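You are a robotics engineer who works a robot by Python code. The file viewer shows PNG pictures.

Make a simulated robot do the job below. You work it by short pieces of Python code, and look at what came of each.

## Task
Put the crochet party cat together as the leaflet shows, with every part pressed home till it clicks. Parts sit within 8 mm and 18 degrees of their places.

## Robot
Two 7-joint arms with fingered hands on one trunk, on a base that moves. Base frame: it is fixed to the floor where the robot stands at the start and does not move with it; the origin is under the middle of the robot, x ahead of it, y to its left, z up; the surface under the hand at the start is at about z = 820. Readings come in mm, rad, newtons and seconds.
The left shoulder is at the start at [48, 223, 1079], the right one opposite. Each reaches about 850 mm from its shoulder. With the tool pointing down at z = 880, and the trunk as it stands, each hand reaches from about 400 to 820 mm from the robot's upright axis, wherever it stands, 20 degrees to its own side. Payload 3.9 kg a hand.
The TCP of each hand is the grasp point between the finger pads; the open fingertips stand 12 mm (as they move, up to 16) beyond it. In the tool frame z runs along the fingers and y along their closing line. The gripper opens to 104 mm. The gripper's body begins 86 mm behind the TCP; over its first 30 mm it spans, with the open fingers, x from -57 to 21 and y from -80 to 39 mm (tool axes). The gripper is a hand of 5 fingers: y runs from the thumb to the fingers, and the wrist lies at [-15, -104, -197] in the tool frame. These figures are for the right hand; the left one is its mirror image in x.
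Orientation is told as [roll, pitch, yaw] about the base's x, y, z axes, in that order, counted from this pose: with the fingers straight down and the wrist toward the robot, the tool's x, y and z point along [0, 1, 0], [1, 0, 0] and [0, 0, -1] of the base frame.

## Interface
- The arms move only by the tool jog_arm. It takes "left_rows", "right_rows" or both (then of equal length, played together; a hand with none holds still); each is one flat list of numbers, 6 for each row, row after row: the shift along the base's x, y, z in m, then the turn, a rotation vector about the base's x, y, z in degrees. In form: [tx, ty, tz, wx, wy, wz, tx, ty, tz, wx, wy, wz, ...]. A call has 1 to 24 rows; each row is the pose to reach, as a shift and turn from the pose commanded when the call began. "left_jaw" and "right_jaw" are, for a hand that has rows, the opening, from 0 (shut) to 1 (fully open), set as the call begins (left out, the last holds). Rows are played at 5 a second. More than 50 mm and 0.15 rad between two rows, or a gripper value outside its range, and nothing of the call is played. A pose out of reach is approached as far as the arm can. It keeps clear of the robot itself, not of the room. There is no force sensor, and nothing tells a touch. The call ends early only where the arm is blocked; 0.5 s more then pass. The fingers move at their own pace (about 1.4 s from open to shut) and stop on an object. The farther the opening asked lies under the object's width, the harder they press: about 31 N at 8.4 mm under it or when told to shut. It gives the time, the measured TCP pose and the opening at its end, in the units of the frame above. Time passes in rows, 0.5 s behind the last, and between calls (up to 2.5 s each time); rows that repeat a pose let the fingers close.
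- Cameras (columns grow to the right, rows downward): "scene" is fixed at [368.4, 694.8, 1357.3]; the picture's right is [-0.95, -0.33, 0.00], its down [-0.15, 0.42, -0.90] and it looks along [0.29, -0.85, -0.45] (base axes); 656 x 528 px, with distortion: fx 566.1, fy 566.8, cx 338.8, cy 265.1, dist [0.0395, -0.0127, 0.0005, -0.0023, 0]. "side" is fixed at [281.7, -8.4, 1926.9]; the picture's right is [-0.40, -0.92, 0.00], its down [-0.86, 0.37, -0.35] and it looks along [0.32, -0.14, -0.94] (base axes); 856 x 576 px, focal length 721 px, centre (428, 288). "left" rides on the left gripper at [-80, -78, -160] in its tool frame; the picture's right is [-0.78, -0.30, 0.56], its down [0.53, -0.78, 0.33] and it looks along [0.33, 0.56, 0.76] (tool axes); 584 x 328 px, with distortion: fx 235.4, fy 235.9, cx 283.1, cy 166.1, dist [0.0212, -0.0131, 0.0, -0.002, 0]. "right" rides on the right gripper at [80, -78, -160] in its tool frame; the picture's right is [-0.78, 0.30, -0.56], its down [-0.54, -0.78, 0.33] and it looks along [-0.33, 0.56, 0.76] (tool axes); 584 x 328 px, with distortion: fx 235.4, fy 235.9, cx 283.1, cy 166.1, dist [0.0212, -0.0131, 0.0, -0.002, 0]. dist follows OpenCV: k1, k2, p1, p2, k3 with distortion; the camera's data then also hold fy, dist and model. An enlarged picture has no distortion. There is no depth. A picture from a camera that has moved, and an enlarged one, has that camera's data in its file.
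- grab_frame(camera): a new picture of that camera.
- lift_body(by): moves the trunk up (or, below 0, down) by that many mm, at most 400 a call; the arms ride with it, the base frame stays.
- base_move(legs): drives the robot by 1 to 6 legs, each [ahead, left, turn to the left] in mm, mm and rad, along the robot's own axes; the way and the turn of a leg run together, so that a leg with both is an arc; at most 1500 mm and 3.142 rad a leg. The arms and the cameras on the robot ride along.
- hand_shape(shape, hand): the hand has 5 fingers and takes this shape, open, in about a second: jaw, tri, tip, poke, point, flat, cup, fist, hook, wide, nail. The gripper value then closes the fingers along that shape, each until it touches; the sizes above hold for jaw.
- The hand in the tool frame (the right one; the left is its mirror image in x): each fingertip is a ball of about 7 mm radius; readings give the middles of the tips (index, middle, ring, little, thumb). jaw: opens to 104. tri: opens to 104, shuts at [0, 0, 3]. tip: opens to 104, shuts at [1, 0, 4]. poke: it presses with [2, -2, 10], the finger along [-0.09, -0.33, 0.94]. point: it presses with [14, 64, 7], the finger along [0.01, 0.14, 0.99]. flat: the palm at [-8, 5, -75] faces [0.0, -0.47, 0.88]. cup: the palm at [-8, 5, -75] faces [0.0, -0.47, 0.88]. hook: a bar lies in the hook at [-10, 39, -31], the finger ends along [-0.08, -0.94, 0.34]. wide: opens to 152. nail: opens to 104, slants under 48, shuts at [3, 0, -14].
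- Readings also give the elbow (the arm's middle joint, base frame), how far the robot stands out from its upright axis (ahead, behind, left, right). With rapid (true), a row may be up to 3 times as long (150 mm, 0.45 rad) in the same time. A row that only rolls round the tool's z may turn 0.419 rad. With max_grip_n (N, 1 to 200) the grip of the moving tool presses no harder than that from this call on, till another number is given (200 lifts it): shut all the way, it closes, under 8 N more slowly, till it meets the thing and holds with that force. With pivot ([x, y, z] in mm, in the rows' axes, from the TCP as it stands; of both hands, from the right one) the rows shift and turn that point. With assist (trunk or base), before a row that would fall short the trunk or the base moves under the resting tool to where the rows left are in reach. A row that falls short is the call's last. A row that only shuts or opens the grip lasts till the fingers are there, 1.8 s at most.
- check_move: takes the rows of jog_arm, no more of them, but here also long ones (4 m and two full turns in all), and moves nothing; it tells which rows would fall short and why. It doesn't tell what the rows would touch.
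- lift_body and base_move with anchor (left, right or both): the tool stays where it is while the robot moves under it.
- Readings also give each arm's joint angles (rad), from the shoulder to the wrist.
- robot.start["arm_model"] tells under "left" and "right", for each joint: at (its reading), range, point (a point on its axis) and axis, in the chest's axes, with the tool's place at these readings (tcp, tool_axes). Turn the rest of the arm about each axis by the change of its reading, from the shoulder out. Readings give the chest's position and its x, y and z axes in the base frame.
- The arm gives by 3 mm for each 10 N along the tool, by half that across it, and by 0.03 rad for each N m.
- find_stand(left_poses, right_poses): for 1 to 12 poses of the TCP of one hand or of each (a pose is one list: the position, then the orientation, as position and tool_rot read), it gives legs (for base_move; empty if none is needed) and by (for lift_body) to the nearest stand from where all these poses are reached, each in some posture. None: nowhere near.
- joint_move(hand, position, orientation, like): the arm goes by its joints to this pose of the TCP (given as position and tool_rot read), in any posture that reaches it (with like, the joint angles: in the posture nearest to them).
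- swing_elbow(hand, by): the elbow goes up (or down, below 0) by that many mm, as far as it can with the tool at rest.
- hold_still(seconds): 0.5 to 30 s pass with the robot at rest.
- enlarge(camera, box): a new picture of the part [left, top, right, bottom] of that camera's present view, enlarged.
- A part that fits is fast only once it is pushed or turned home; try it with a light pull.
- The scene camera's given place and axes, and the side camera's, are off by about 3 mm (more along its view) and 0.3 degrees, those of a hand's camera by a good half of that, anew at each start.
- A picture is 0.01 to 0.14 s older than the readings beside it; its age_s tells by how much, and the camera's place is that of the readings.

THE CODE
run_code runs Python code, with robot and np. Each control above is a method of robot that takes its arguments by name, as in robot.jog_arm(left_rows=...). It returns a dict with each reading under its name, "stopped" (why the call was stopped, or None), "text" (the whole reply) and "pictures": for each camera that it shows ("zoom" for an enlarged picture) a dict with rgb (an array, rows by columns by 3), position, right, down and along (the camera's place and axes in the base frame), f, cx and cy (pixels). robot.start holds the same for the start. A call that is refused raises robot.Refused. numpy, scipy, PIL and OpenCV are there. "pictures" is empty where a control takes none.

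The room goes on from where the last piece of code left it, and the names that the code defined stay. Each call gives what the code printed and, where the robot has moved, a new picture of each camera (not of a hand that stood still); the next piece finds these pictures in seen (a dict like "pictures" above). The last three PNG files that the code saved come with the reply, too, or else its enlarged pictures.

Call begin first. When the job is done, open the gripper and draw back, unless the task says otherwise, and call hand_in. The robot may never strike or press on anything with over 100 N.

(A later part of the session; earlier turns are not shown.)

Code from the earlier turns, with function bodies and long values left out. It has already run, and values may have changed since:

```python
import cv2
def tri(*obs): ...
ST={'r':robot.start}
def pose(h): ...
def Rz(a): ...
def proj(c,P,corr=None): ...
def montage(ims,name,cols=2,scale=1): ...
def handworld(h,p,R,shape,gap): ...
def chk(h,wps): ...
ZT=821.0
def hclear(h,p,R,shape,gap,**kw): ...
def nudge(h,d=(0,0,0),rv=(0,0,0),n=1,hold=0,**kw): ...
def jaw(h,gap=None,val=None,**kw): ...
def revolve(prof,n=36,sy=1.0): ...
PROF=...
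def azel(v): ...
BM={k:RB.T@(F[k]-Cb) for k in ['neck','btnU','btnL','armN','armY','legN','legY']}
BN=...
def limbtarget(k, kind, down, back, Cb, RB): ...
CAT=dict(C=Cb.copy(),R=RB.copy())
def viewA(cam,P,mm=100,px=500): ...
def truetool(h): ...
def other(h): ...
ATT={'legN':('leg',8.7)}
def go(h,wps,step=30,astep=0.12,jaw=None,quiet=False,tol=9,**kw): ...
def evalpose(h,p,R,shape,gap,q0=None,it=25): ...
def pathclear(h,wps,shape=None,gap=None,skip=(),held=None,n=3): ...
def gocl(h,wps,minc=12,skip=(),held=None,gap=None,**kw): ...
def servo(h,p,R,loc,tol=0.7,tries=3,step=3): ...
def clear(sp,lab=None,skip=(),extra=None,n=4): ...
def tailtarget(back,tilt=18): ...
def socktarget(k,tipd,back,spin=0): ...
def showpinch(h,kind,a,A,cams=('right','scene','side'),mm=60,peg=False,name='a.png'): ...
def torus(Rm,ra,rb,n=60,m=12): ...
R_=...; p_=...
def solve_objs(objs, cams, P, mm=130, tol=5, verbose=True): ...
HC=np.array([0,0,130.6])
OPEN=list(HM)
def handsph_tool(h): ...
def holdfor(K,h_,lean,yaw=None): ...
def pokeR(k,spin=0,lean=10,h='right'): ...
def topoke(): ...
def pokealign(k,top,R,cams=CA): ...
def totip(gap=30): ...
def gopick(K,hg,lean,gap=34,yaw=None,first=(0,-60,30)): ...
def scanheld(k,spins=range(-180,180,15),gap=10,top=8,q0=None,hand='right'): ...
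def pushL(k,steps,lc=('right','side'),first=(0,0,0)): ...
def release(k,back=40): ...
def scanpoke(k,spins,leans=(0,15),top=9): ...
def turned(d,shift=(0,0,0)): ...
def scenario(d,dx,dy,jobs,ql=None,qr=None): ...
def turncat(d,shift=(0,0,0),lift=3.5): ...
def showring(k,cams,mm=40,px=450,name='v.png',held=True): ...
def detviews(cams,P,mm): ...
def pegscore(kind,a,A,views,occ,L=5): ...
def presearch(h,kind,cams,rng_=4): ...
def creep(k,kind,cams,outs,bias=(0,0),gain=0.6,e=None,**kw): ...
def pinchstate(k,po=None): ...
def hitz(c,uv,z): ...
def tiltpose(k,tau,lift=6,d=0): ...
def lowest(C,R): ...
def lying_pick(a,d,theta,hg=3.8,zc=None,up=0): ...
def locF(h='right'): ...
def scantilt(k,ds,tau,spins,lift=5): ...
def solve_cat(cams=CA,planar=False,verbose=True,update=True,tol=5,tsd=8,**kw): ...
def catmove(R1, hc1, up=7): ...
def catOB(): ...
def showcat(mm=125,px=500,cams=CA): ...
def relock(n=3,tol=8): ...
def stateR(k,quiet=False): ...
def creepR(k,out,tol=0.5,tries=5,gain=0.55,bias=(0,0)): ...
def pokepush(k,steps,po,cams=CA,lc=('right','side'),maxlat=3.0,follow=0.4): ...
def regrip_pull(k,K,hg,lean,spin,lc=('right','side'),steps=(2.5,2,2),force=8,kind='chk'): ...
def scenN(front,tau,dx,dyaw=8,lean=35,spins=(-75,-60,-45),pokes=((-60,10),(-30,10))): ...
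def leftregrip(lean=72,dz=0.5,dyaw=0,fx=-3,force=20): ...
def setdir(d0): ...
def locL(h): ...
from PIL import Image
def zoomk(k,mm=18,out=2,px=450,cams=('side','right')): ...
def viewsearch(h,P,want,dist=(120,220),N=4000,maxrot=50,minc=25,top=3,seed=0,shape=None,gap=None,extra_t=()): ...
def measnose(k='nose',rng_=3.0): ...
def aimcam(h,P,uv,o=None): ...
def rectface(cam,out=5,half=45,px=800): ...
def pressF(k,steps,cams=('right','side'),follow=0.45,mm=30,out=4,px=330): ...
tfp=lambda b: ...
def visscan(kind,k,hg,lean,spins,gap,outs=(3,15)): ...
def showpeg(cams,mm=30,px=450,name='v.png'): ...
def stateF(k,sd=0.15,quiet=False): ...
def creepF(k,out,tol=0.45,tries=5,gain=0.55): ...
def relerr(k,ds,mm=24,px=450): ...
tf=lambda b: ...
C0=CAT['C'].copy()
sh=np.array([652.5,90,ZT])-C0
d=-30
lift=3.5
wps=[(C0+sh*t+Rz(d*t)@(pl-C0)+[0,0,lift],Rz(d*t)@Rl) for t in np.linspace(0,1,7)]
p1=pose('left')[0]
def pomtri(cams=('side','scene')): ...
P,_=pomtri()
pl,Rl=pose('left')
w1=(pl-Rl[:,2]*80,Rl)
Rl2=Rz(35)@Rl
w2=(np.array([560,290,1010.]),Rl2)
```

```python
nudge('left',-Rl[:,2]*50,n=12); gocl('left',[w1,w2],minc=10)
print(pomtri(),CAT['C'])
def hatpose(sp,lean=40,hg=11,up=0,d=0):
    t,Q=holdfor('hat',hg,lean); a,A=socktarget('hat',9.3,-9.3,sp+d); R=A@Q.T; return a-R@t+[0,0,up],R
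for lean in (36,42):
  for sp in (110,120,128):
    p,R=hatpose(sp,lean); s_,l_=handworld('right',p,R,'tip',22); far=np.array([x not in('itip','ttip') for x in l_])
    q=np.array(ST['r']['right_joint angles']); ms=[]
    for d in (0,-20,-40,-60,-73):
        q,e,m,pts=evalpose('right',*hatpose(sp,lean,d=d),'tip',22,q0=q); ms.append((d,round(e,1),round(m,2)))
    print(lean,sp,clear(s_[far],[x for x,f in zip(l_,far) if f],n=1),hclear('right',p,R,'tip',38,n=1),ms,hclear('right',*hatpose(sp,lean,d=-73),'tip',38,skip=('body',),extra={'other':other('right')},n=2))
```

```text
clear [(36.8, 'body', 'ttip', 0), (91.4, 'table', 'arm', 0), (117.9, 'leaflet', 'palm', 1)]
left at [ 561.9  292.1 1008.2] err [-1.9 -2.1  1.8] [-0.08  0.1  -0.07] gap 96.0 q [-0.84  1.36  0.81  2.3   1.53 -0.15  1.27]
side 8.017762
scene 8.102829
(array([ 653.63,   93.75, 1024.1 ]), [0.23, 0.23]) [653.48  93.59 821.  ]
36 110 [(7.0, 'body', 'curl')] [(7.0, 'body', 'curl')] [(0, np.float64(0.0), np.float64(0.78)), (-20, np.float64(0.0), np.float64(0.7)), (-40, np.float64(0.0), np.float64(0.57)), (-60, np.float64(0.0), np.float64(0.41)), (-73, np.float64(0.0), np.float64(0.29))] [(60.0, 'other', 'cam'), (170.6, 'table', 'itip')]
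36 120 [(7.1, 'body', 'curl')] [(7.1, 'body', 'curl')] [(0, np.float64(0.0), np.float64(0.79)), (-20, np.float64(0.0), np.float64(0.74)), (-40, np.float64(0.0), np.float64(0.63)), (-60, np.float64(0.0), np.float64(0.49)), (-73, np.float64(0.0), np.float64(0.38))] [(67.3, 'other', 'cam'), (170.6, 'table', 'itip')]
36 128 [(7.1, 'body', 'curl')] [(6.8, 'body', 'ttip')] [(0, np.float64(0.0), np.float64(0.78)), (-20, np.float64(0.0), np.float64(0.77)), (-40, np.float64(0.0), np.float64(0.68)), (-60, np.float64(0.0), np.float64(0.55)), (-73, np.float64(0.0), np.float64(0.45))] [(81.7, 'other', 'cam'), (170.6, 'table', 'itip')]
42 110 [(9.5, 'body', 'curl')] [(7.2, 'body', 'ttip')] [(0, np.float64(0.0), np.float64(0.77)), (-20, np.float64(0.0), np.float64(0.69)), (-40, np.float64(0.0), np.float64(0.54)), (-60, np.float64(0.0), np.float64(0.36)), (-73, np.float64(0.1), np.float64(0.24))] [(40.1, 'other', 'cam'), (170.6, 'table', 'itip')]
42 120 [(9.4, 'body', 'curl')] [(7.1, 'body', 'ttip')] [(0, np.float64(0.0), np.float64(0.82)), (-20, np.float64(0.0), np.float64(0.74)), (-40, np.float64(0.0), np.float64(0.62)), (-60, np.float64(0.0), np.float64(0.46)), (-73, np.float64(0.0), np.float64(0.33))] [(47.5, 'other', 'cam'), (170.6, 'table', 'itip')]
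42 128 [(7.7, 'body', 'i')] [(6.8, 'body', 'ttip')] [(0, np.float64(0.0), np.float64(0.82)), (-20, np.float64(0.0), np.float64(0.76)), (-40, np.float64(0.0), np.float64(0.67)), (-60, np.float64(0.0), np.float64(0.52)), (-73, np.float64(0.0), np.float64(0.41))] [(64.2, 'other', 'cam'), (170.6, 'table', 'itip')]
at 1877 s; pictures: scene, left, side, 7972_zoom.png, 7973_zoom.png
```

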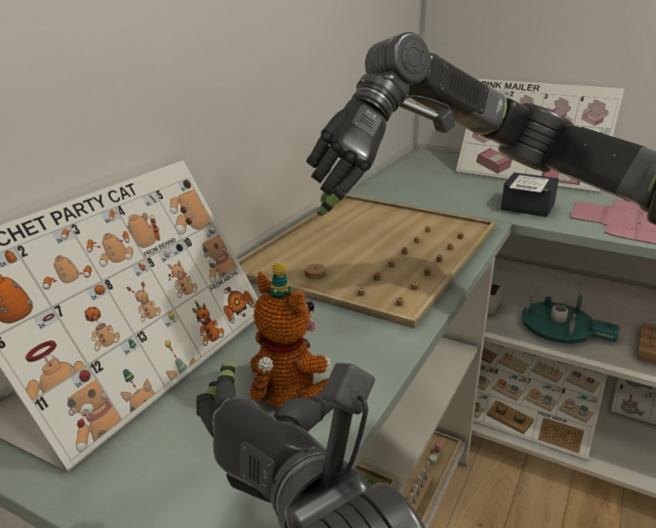

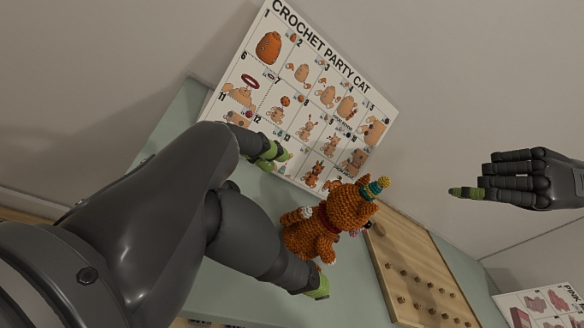

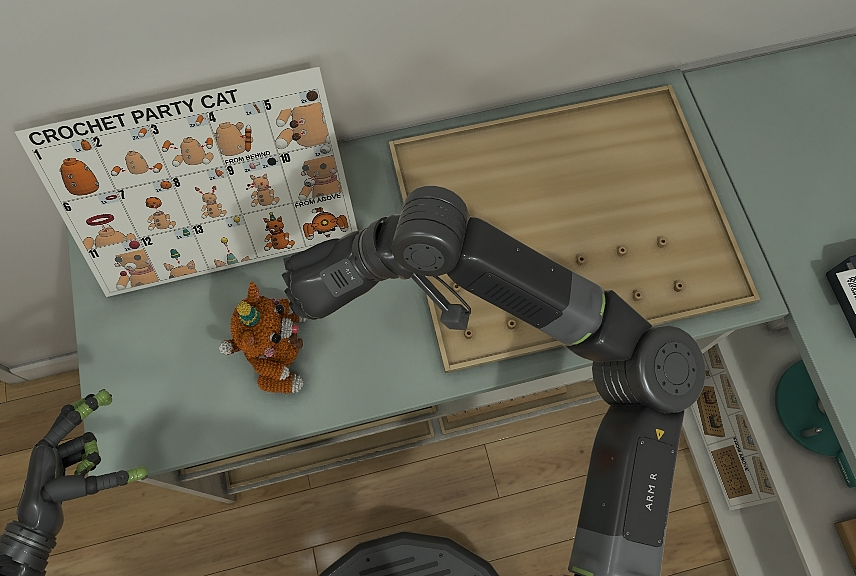

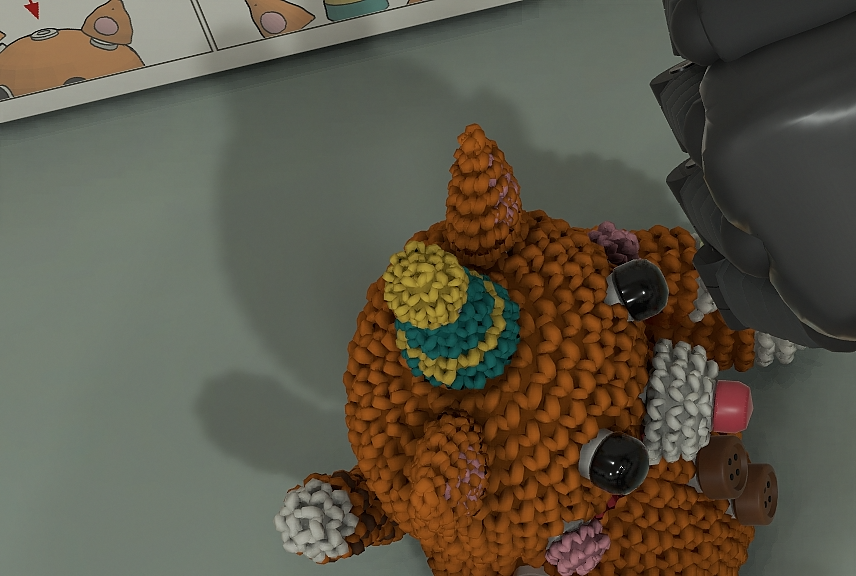

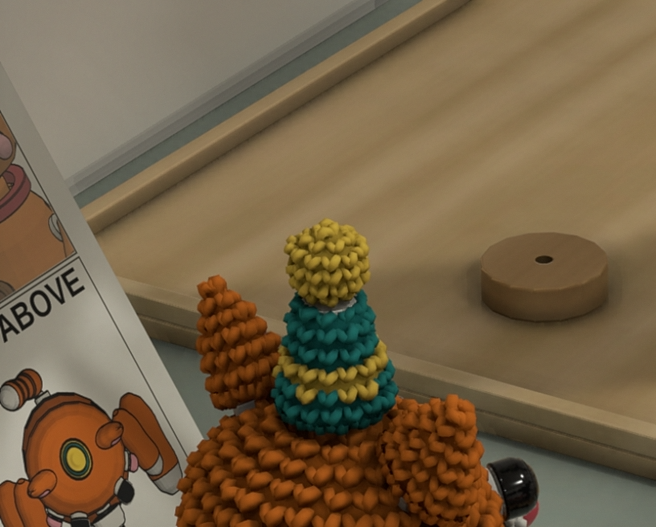

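```python
pl,Rl=pose('left'); w=(pl+[25,60,0],Rl); print(chk('left',[w]),pathclear('left',[w]))
gocl('left',[w],minc=30)
jaw('right',gap=40,max_grip_n=10)
SP=118; LN=40
def locP(h): solve_cat(('side','right'),planar=True,verbose=False); return truetool(h)
gocl('right',[hatpose(SP,LN,up=75),hatpose(SP,LN,up=45)],minc=8)
Cfix=dict(CAT)
def locF2(h):
    solve_objs([(CAT,{j:BM[j] for j in OPEN},BN,0.15,np.array([1.,1,2]))],('right',),CAT['C']+CAT['R']@(HC+[5,0,10]),115,tol=4,verbose=False); CAT.update(Cfix); return truetool(h)
servo('right',*hatpose(SP,LN,up=20),locF2,tol=1.0,tries=2)
print(pathclear('right',[hatpose(SP,LN)]))
showpinch('right','hat',*socktarget('hat',9.3,-9.3,0),cams=('right','scene','left'),mm=90)
```

```text
every row is in reach [(145.8, 'table', 'curl', 0), (170.8, 'body', 'mtip', 0), (230.4, 'scenecam', 'arm', 0)]
clear [(145.8, 'table', 'curl', 0), (170.8, 'body', 'mtip', 0), (230.4, 'scenecam', 'arm', 0)]
left at [ 585.7  352.9 1010.8] err [ 1.2 -0.8 -2.6] [-0.    0.    0.11] gap 96.0 q [-0.57  1.24  0.69  2.1   2.1  -0.41  0.65]
right gap 38.7 [[-0.1, 26.8, 4.4], [-9.2, -4.7, -48.3], [-25.2, -7.2, -55.3], [-36.8, -7.6, -62.6], [0.7, -27.3, 2.8]]
clear [(15.5, 'body', 'ttip', 7), (215.6, 'table', 'itip', 7), (217.4, 'other', 'i', 7)]
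right at [ 649.1   92.4 1045. ] err [1.86 1.08 1.64] [0.17 0.11 0.16] gap 39.4 q [ 1.8   0.41 -1.36  1.65  1.48 -0.93 -0.69]
servo right err(tool) [-0.73 -0.88  0.65]
[(7.8, 'body', 'ttip', 0), (170.6, 'table', 'itip', 0), (210.2, 'leaflet', 'ttip', 0)]
at 1884 s; pictures: scene, right, left, side, a.png
```

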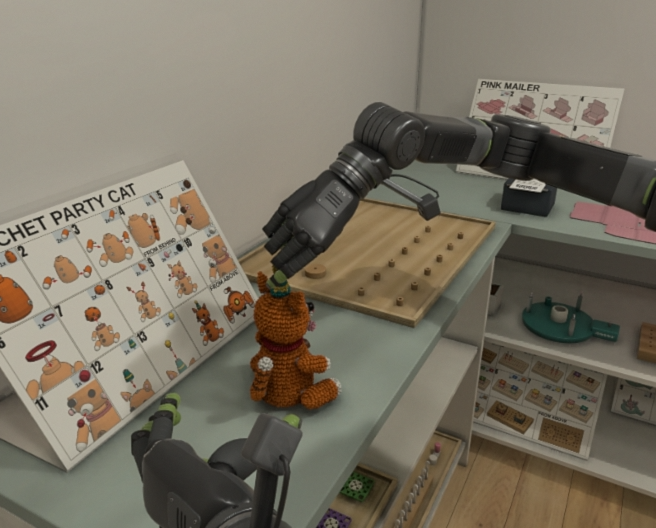

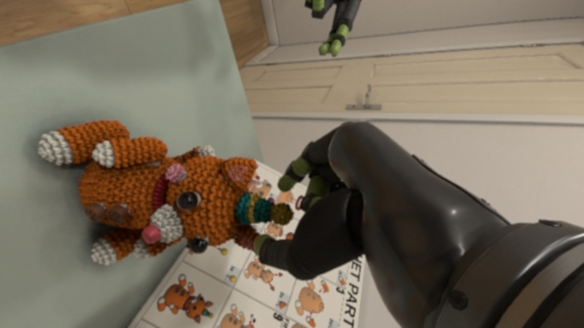

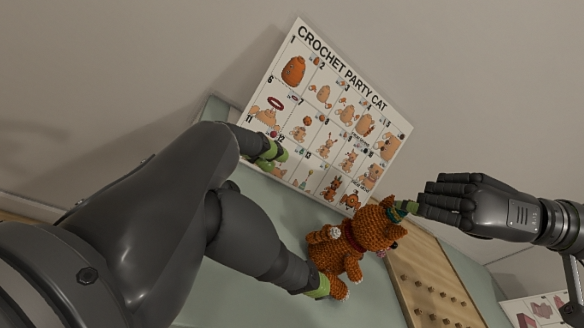

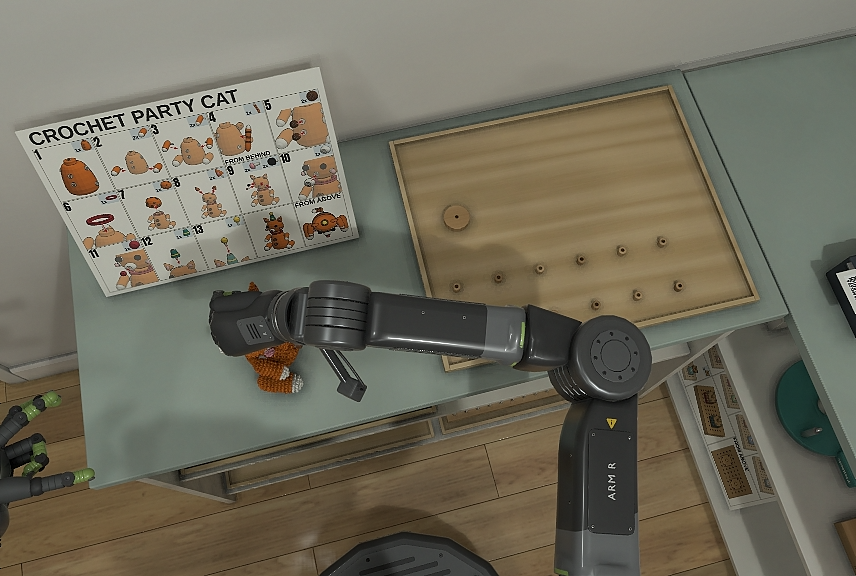

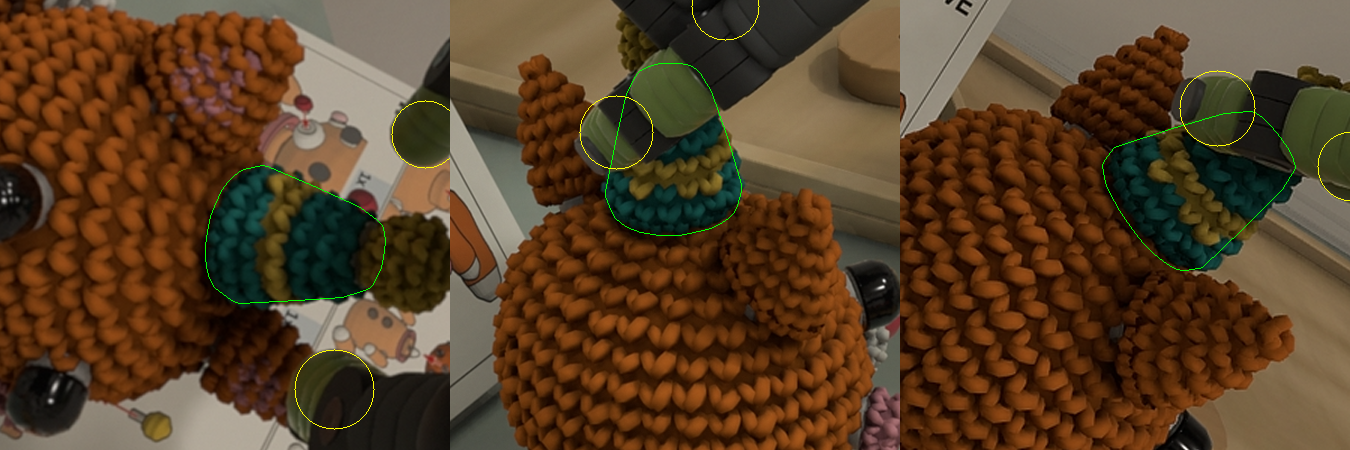

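```python
servo('right',*hatpose(SP,LN),locF2,tol=0.9,tries=2)
jaw('right',gap=30,max_grip_n=5); jaw('right',gap=17,max_grip_n=5); jaw('right',val=0,max_grip_n=12)
def spinhat(d,n):
    p,R=pose('right'); ax=CAT['C']; wps=[(ax+Rz(d*t)@(p-ax),Rz(d*t)@R) for t in np.linspace(0,1,n+1)[1:]]
    c=pathclear('right',wps,skip=('body',)); print(c); assert c[0][0]>25 and chk('right',wps).startswith('every row')
    go('right',wps,step=5,astep=0.04); CAT['R']=Rz(d)@CAT['R']; catOB()
spinhat(-15,4)
showcat(mm=200)
```

```text
servo right err(tool) [ 0.16  0.72 -0.39]
right gap 27.9 [[-0.1, 22.6, 3.7], [-8.1, -4.1, -48.4], [-25.4, -6.8, -55.6], [-36.8, -7.6, -62.6], [0.1, -21.6, 3.4]]
right gap 23.5 [[-0.3, 18.0, 4.2], [-7.9, -3.8, -51.8], [-25.6, -6.7, -60.3], [-36.6, -7.8, -66.2], [0.2, -18.9, 2.4]]
right gap 22.8 [[-0.3, 18.0, 4.2], [-7.3, -2.4, -57.5], [-24.2, -5.2, -63.2], [-36.3, -5.8, -69.6], [0.7, -19.3, 2.8]]
[(171.5, 'table', 'itip', 0), (207.6, 'other', 'palm', 3), (211.0, 'leaflet', 'ttip', 0)]
right at [ 653.3   90.  1003. ] err [-0.75  1.57 -0.5 ] [0.04 0.17 0.07] gap 21.8 q [ 1.75  0.38 -1.44  1.74  1.1  -0.97 -0.22]
at 1892 s; pictures: scene, right, side, v.png
```

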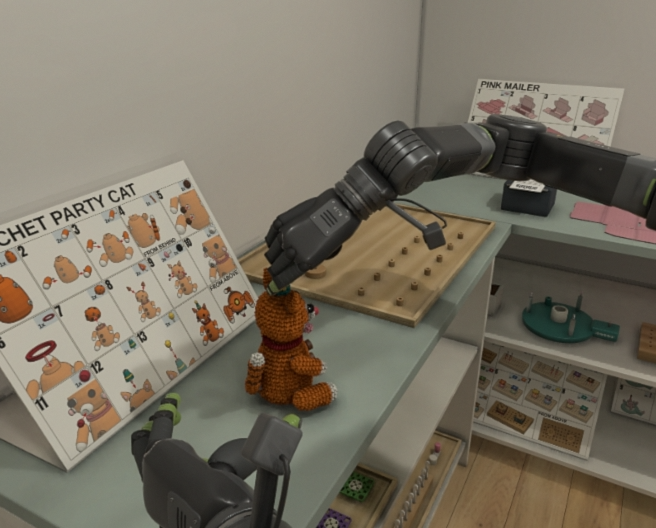

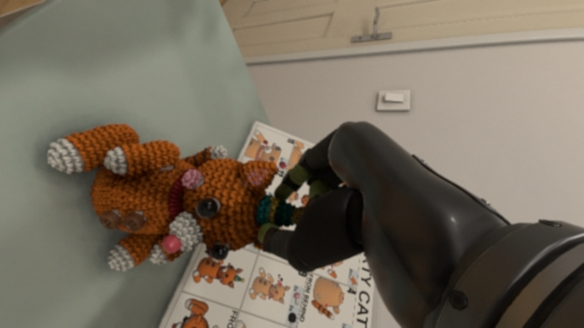

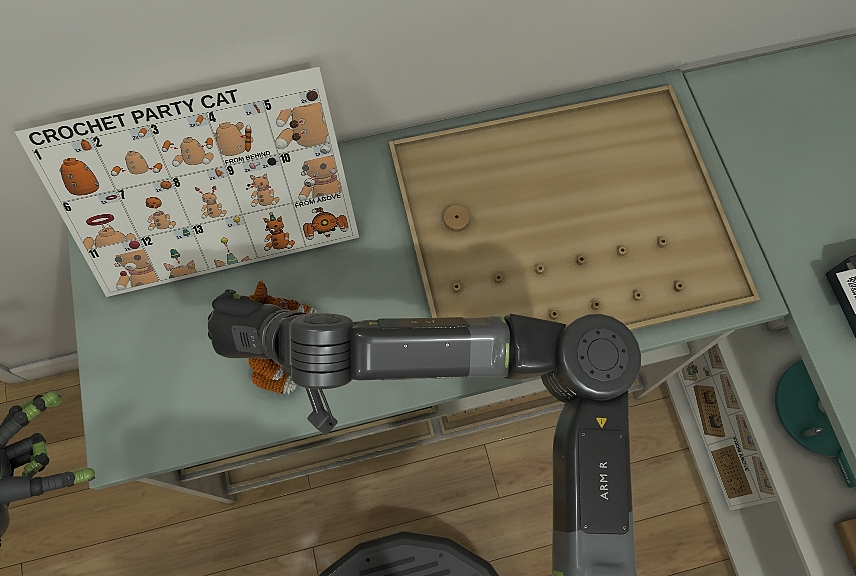

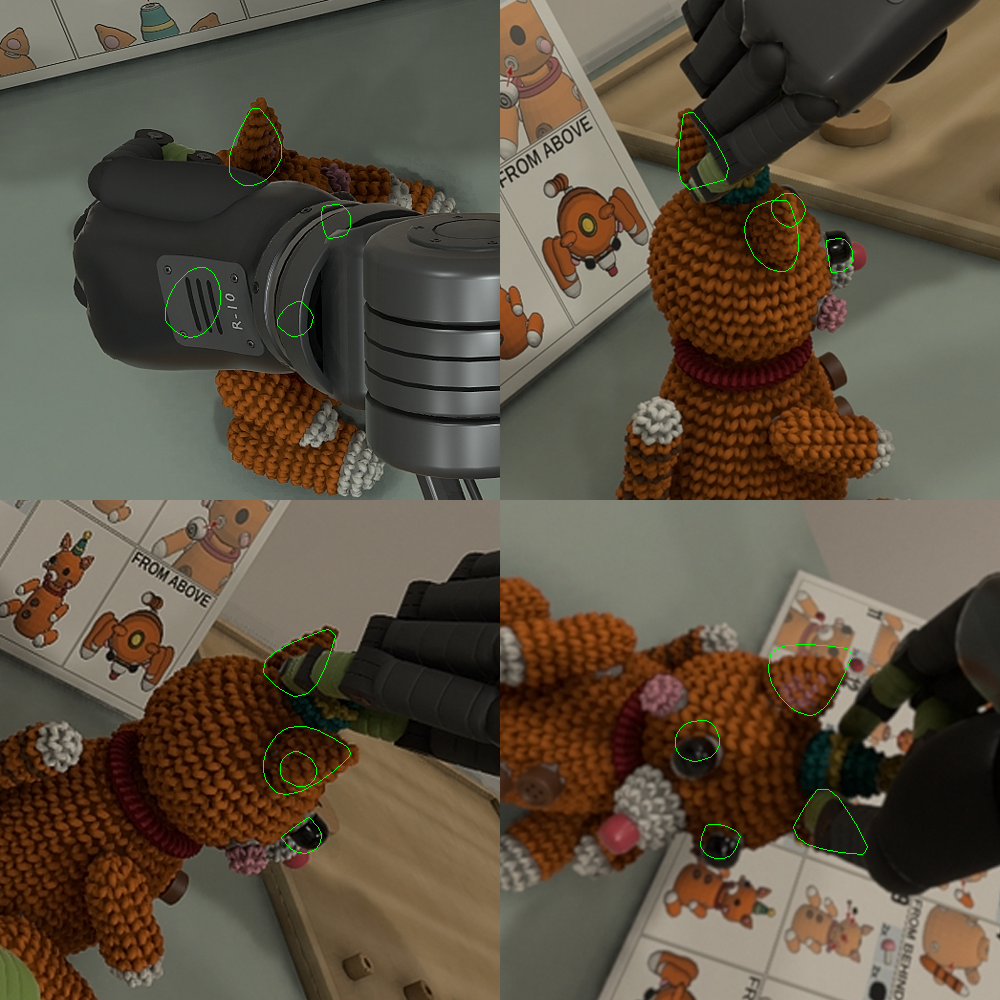

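```python
spinhat(-30,8)
showcat(mm=200)
```

```text
[(172.0, 'table', 'itip', 0), (184.0, 'other', 'cam', 7), (205.7, 'leaflet', 'itip', 7)]
right at [ 650.1   92.9 1002.3] err [ 1.43 -2.33  0.7 ] [0.08 0.16 0.02] gap 21.7 q [ 1.8   0.17 -1.48  1.7   0.82 -1.39  0.36]
at 1896 s; pictures: scene, right, side, v.png
```

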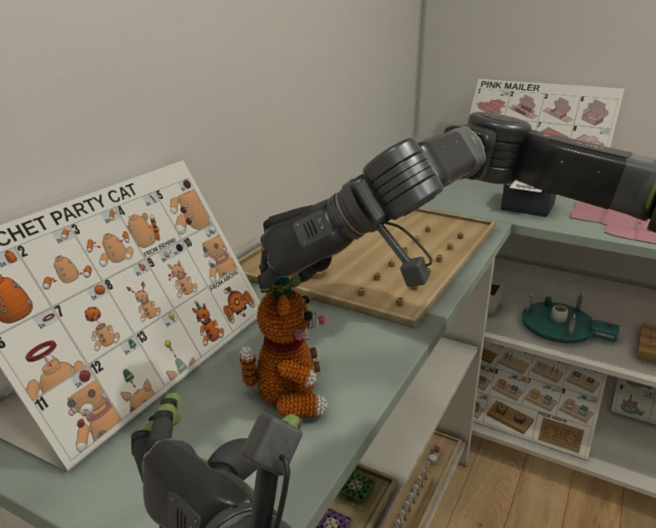

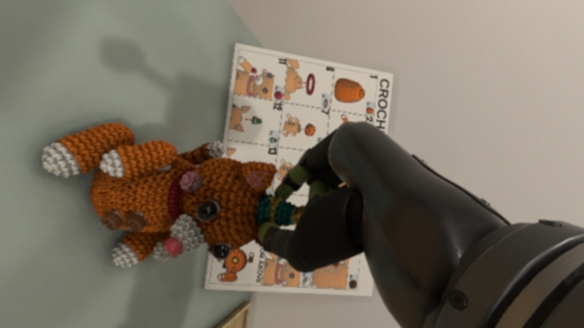

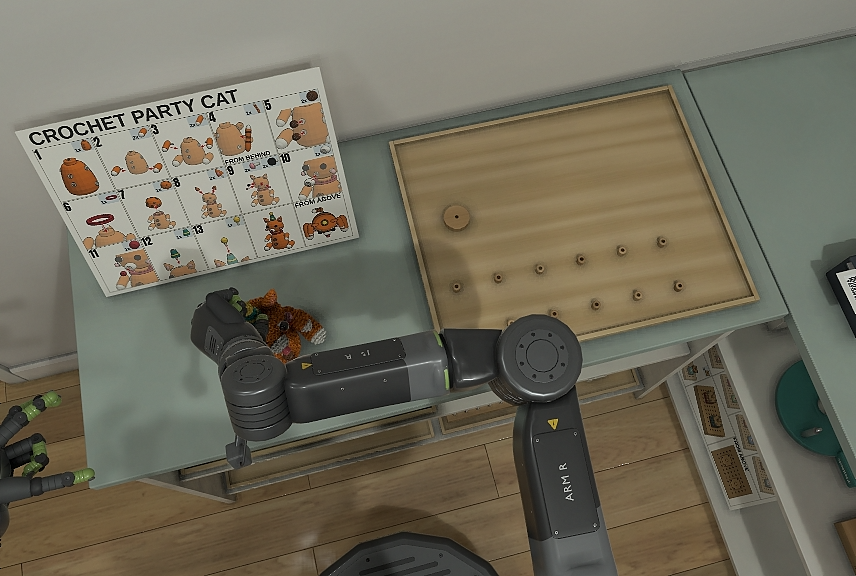

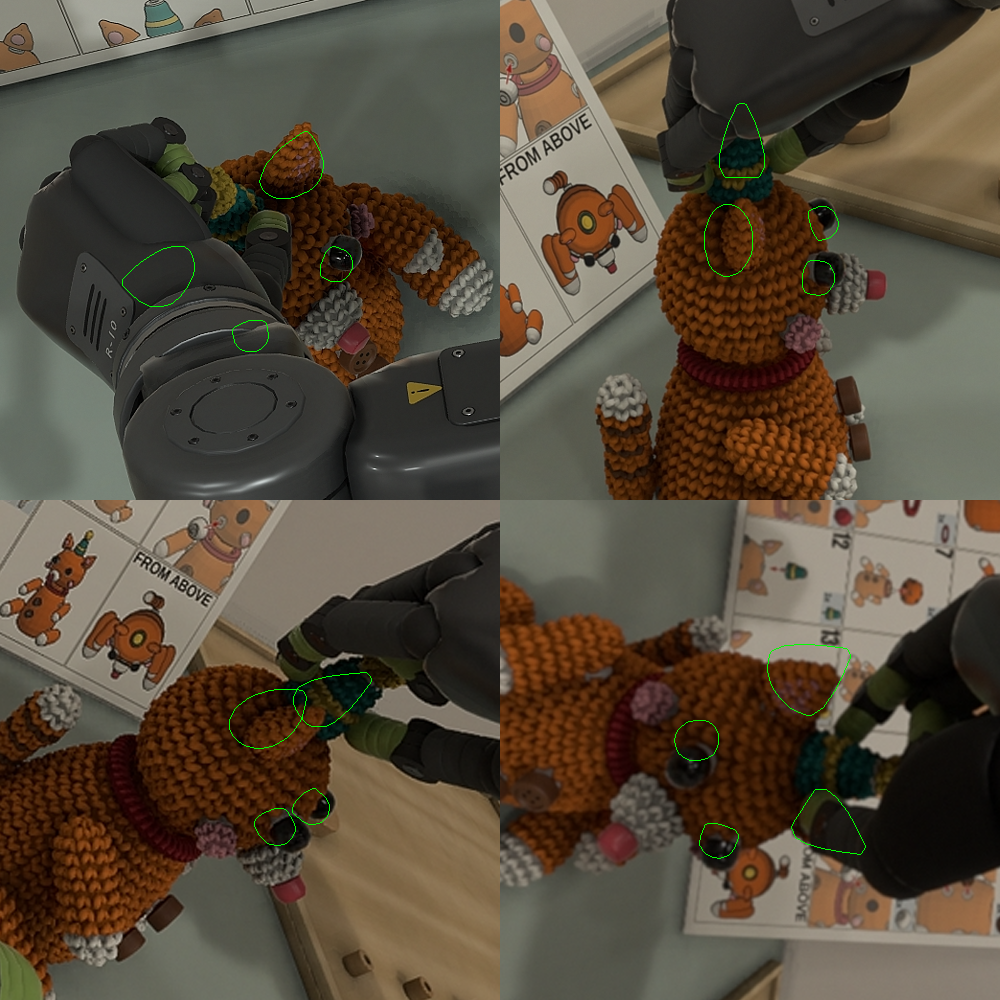

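```python
spinhat(-28,8)
jaw('right',gap=27,max_grip_n=8); jaw('right',gap=38); nudge('right',(0,0,0),n=3)
CAT['R']=Rz(8)@CAT['R']; catOB()
showcat(mm=200); print(azel(CAT['R'][:,0]))
```

```text
[(96.2, 'other', 'cam', 7), (171.3, 'table', 'itip', 0), (202.9, 'leaflet', 'itip', 7)]
right at [ 650.5   94.5 1001.9] err [-0.33  0.07  0.4 ] [ 0.11 -0.32 -0.15] gap 19.4 q [ 1.83 -0.06 -1.51  1.44  0.79 -1.73  0.67]
right gap 27.3 [[-0.3, 21.1, 4.1], [-9.0, -4.6, -49.7], [-25.4, -7.1, -59.7], [-37.0, -7.9, -65.4], [-0.2, -21.8, 2.5]]
right gap 36.8 [[0.0, 25.8, 4.4], [-9.6, -4.3, -47.0], [-25.6, -7.2, -55.4], [-36.2, -8.3, -61.8], [-0.7, -25.6, 3.0]]
[179.3  -0. ]
at 1903 s; pictures: scene, right, side, v.png
```

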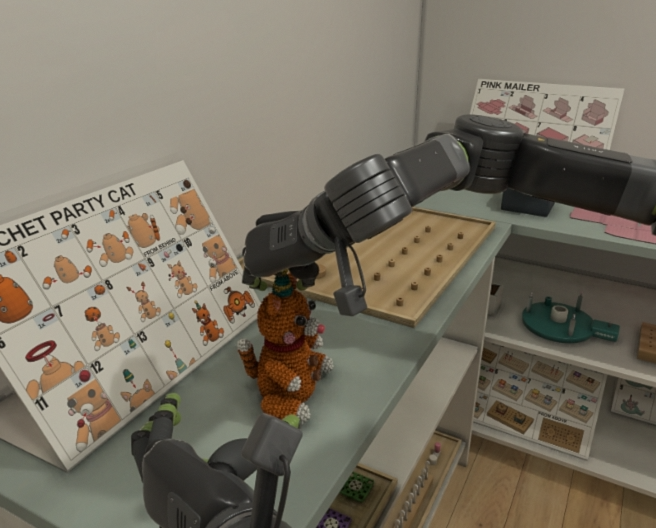

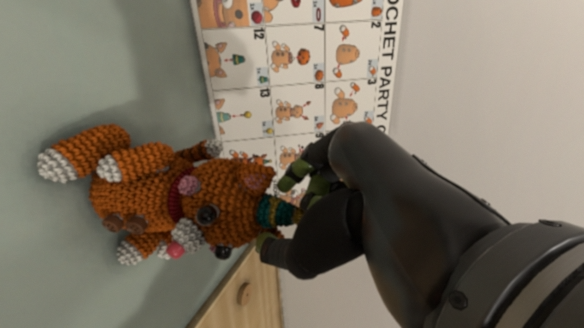

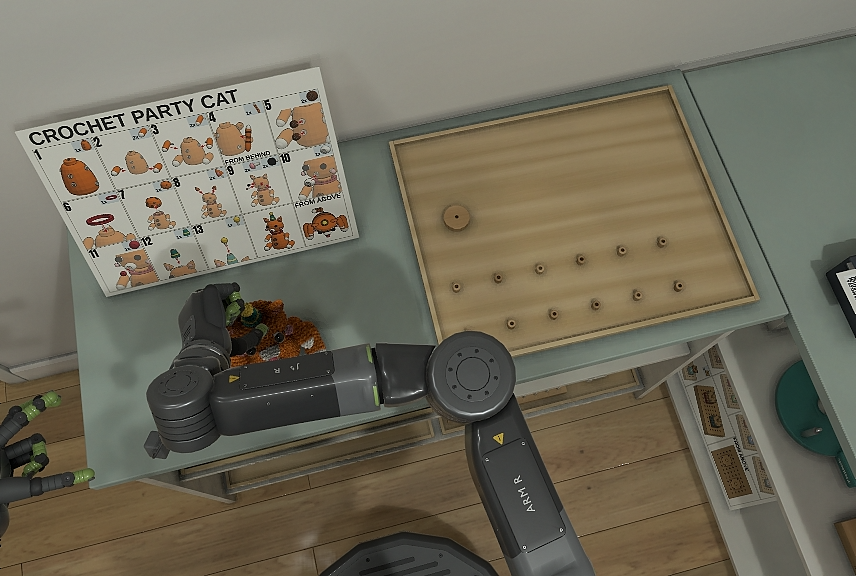

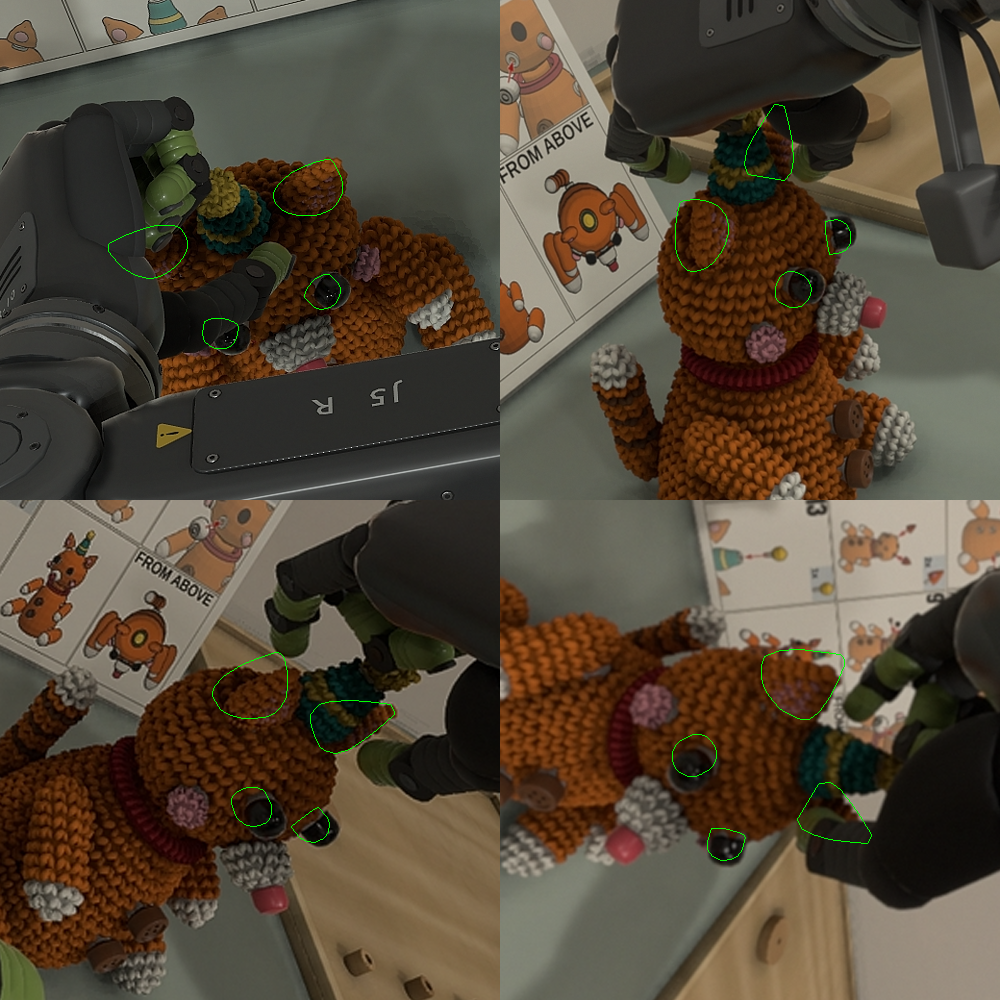

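```python
CAT['C']=CAT['C']+[-2,-1.5,0]; CAT['R']=Rz(3)@CAT['R']; catOB()
p0,Ra=pose('right'); print(pathclear('right',[(p0+[0,0,75],Ra)]),chk('right',[(p0+[0,0,75],Ra)]))
nudge('right',(0,0,45),n=11); nudge('right',(0,0,30),n=3,hold=1)
p0,Ra=pose('right'); w=(np.array([610,-90,1080.]),Rz(75)@Ra)
gocl('right',[w],minc=20)
P,r_=pomtri(); print(P,r_); CAT['C']=np.array([P[0],P[1],ZT])
for i in range(3): solve_cat(('side',),planar=True)
showcat(mm=200)
```

```text
[(9.5, 'body', 'ttip', 0), (107.5, 'other', 'cam', 0), (190.0, 'table', 'itip', 0)] every row is in reach
clear [(37.5, 'body', 'itip', 0), (174.4, 'other', 'cam', 0), (237.2, 'rim', 'ttip', 10)]
right at [ 610.7  -90.8 1079.7] err [-0.7  0.8  0.3] [-0.12  0.05  0.23] gap 37.7 q [ 1.75  0.86 -1.21  1.75  1.85 -1.07 -1.12]
side 7.9543333
scene 8.000916
[ 650.7    92.62 1023.99] [0.12, 0.12]
obj 0 [650.52  92.54 821.  ] yaw -176.9 tilt [ 0. -0.] moved [-0.18 -0.08  0.  ] {'side': ['eyeYc', 'eyeNc']}
rms 0.02
obj 0 [650.53  92.65 821.  ] yaw -176.7 tilt [ 0. -0.] moved [0.01 0.11 0.  ] {'side': ['eyeYc', 'eyeNc']}
rms 0.02
obj 0 [650.5   92.64 821.  ] yaw -176.8 tilt [ 0. -0.] moved [-0.03 -0.01 -0.  ] {'side': ['eyeYc', 'eyeNc']}
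rms 0.01
at 1909 s; pictures: scene, right, side, v.png
```

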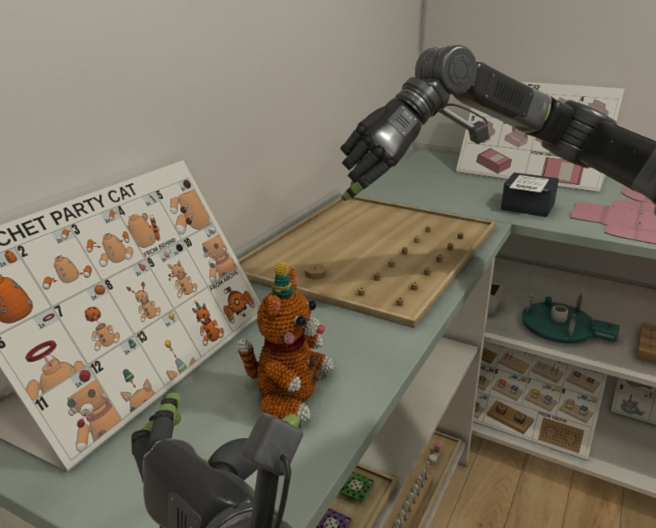

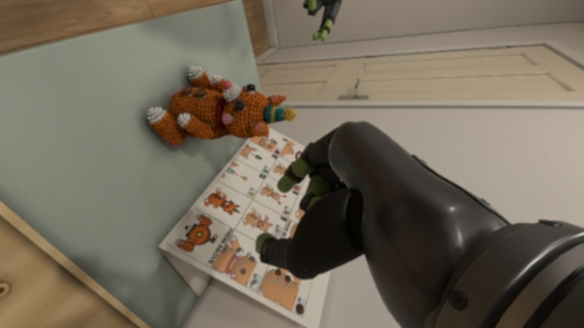

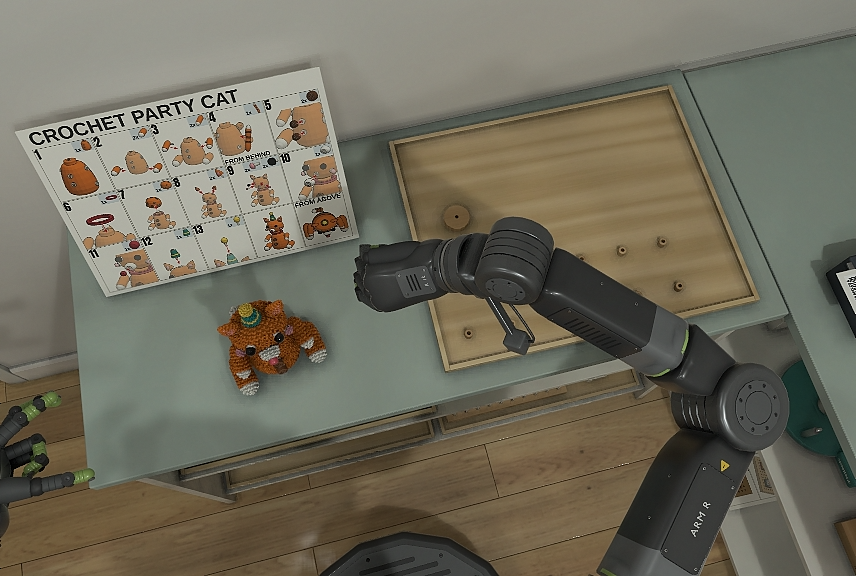

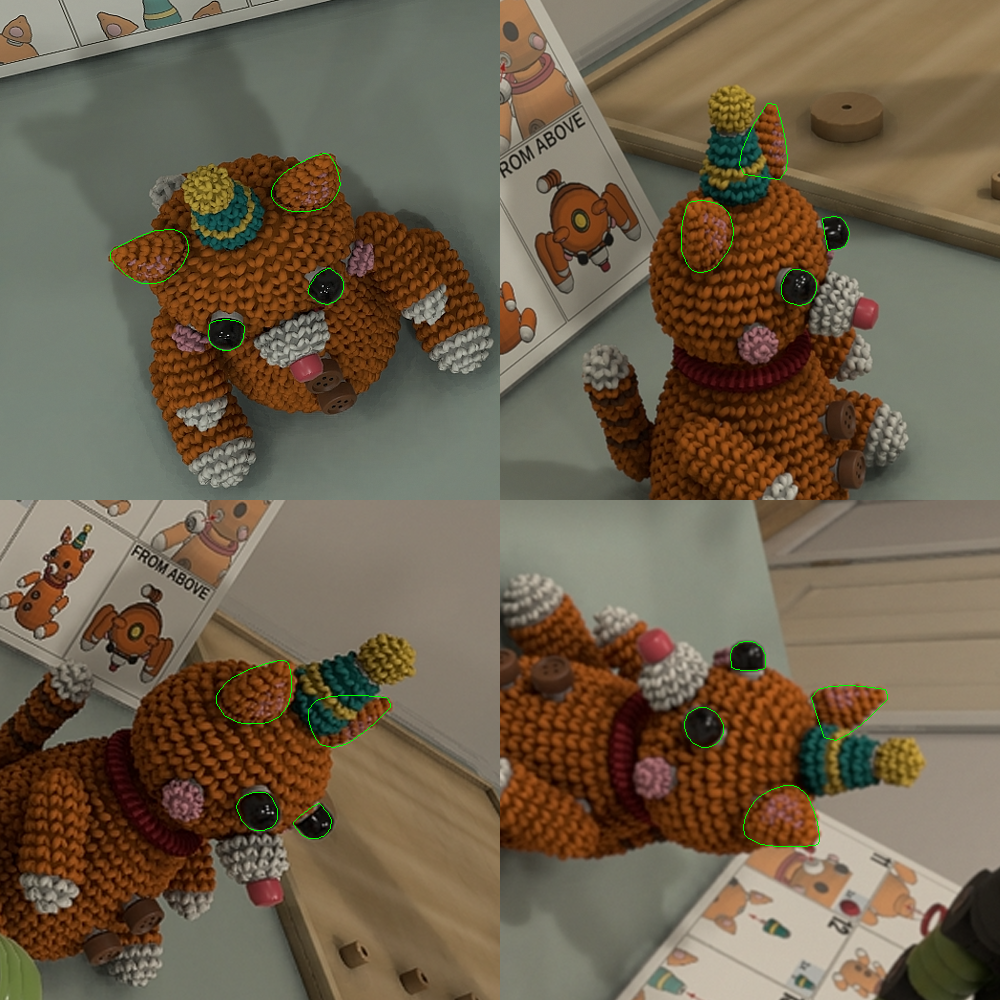

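```python
print({k:(v[0],v[1] if v[0]!='sph' else '') for k,v in ATT.items()})
ims=[viewA(c,CAT['C']+[0,0,100],250,700)['rgb'] for c in ('scene','right')]
montage(ims,'a.png',2)
r1=robot.enlarge(camera='side',box=[245,190,365,265])['pictures']['zoom']['rgb']
Image.fromarray(r1).save('b.png')
a0=robot.start['pictures']['scene']['rgb']; a1=robot.grab_frame(camera='scene')['pictures']['scene']['rgb']
Image.fromarray(np.hstack([a0,a1])).save('c.png')
```

```text
{'legN': ('leg', 8.7), 'legY': ('leg', 8.7), 'armN': ('arm', 28.4), 'armY': ('arm', 28.4), 'tail': ('tail', 20), 'btnL': ('sph', ''), 'btnU': ('sph', ''), 'collar': ('sph', ''), 'head': ('sph', ''), 'earN': ('sph', ''), 'earY': ('sph', ''), 'eyeN': ('sph', ''), 'eyeY': ('sph', ''), 'chkY': ('sph', ''), 'chkN': ('sph', ''), 'muz': ('sph', ''), 'nose': ('sph', ''), 'hat': ('sph', ''), 'pom': ('sph', '')}
at 1909 s; pictures: a.png, b.png, c.png
```

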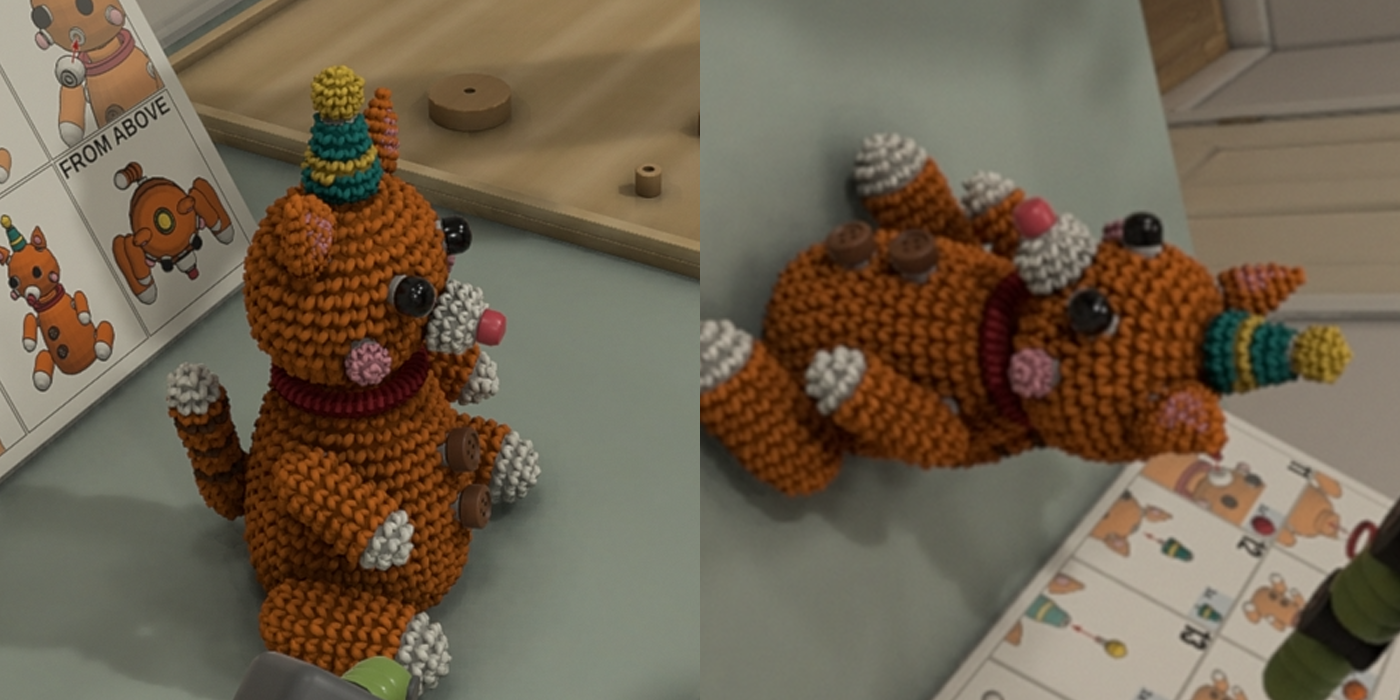

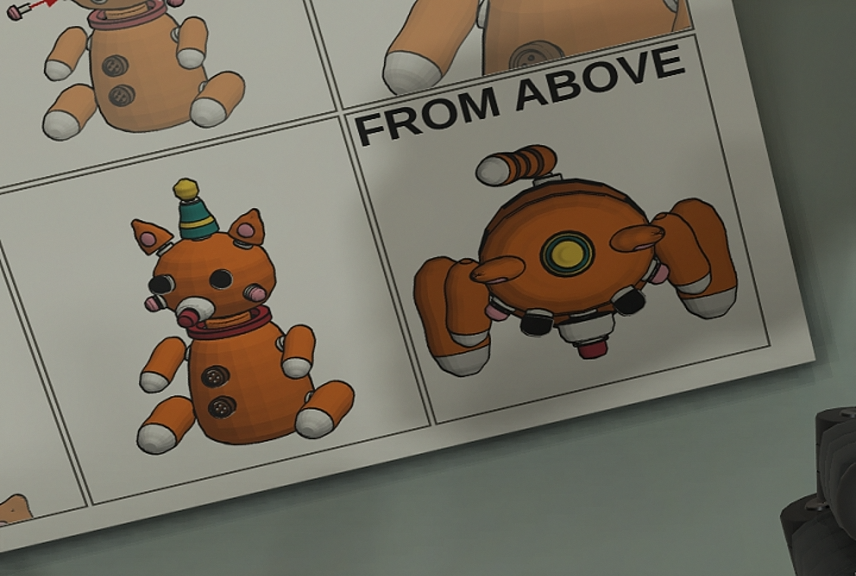

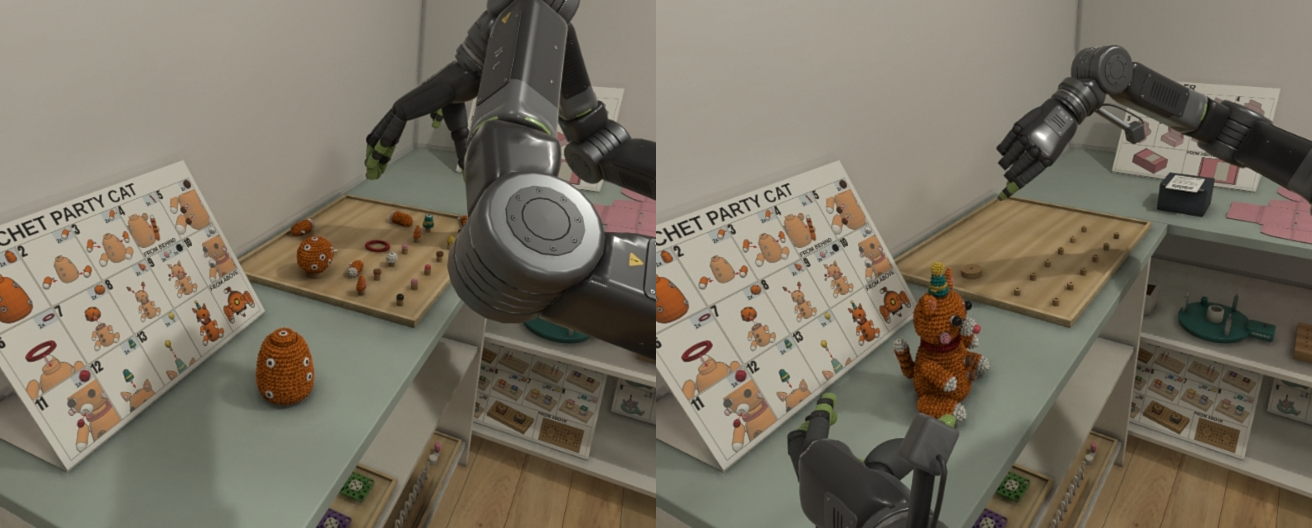

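```python
ca=np.array(ATT['collar'][1])[:,:3].mean(0); print('collar place',ca)
Cc=CAT['C']+CAT['R']@ca; ims=[]
for cam in ('scene','right','side','left'):
    c=viewA(cam,CAT['C']+[0,0,70],210,600); im=np.ascontiguousarray(c['rgb']).copy()
    for k,(kind,dn) in ATT.items():
        if kind in('leg','arm'): p_,R_=limbtarget(k,kind,dn,-8.7,CAT['C'],CAT['R'])
        elif kind=='tail': p_,R_=tailtarget(-8.7,dn)
        else: continue
        cv2.polylines(im,[cv2.convexHull(np.round(proj(c,revolve(PROF[kind])@R_.T+p_)).astype(np.int32))],True,(0,255,0),1)
    cv2.polylines(im,[cv2.convexHull(np.round(proj(c,torus(24.05,4.3,3.7)+Cc)).astype(np.int32))],True,(0,255,255),1)
    ims.append(im)
montage(ims,'v.png',2)
```

```text
collar place [ 0.  -0.  93.2]
at 1909 s; pictures: v.png
```

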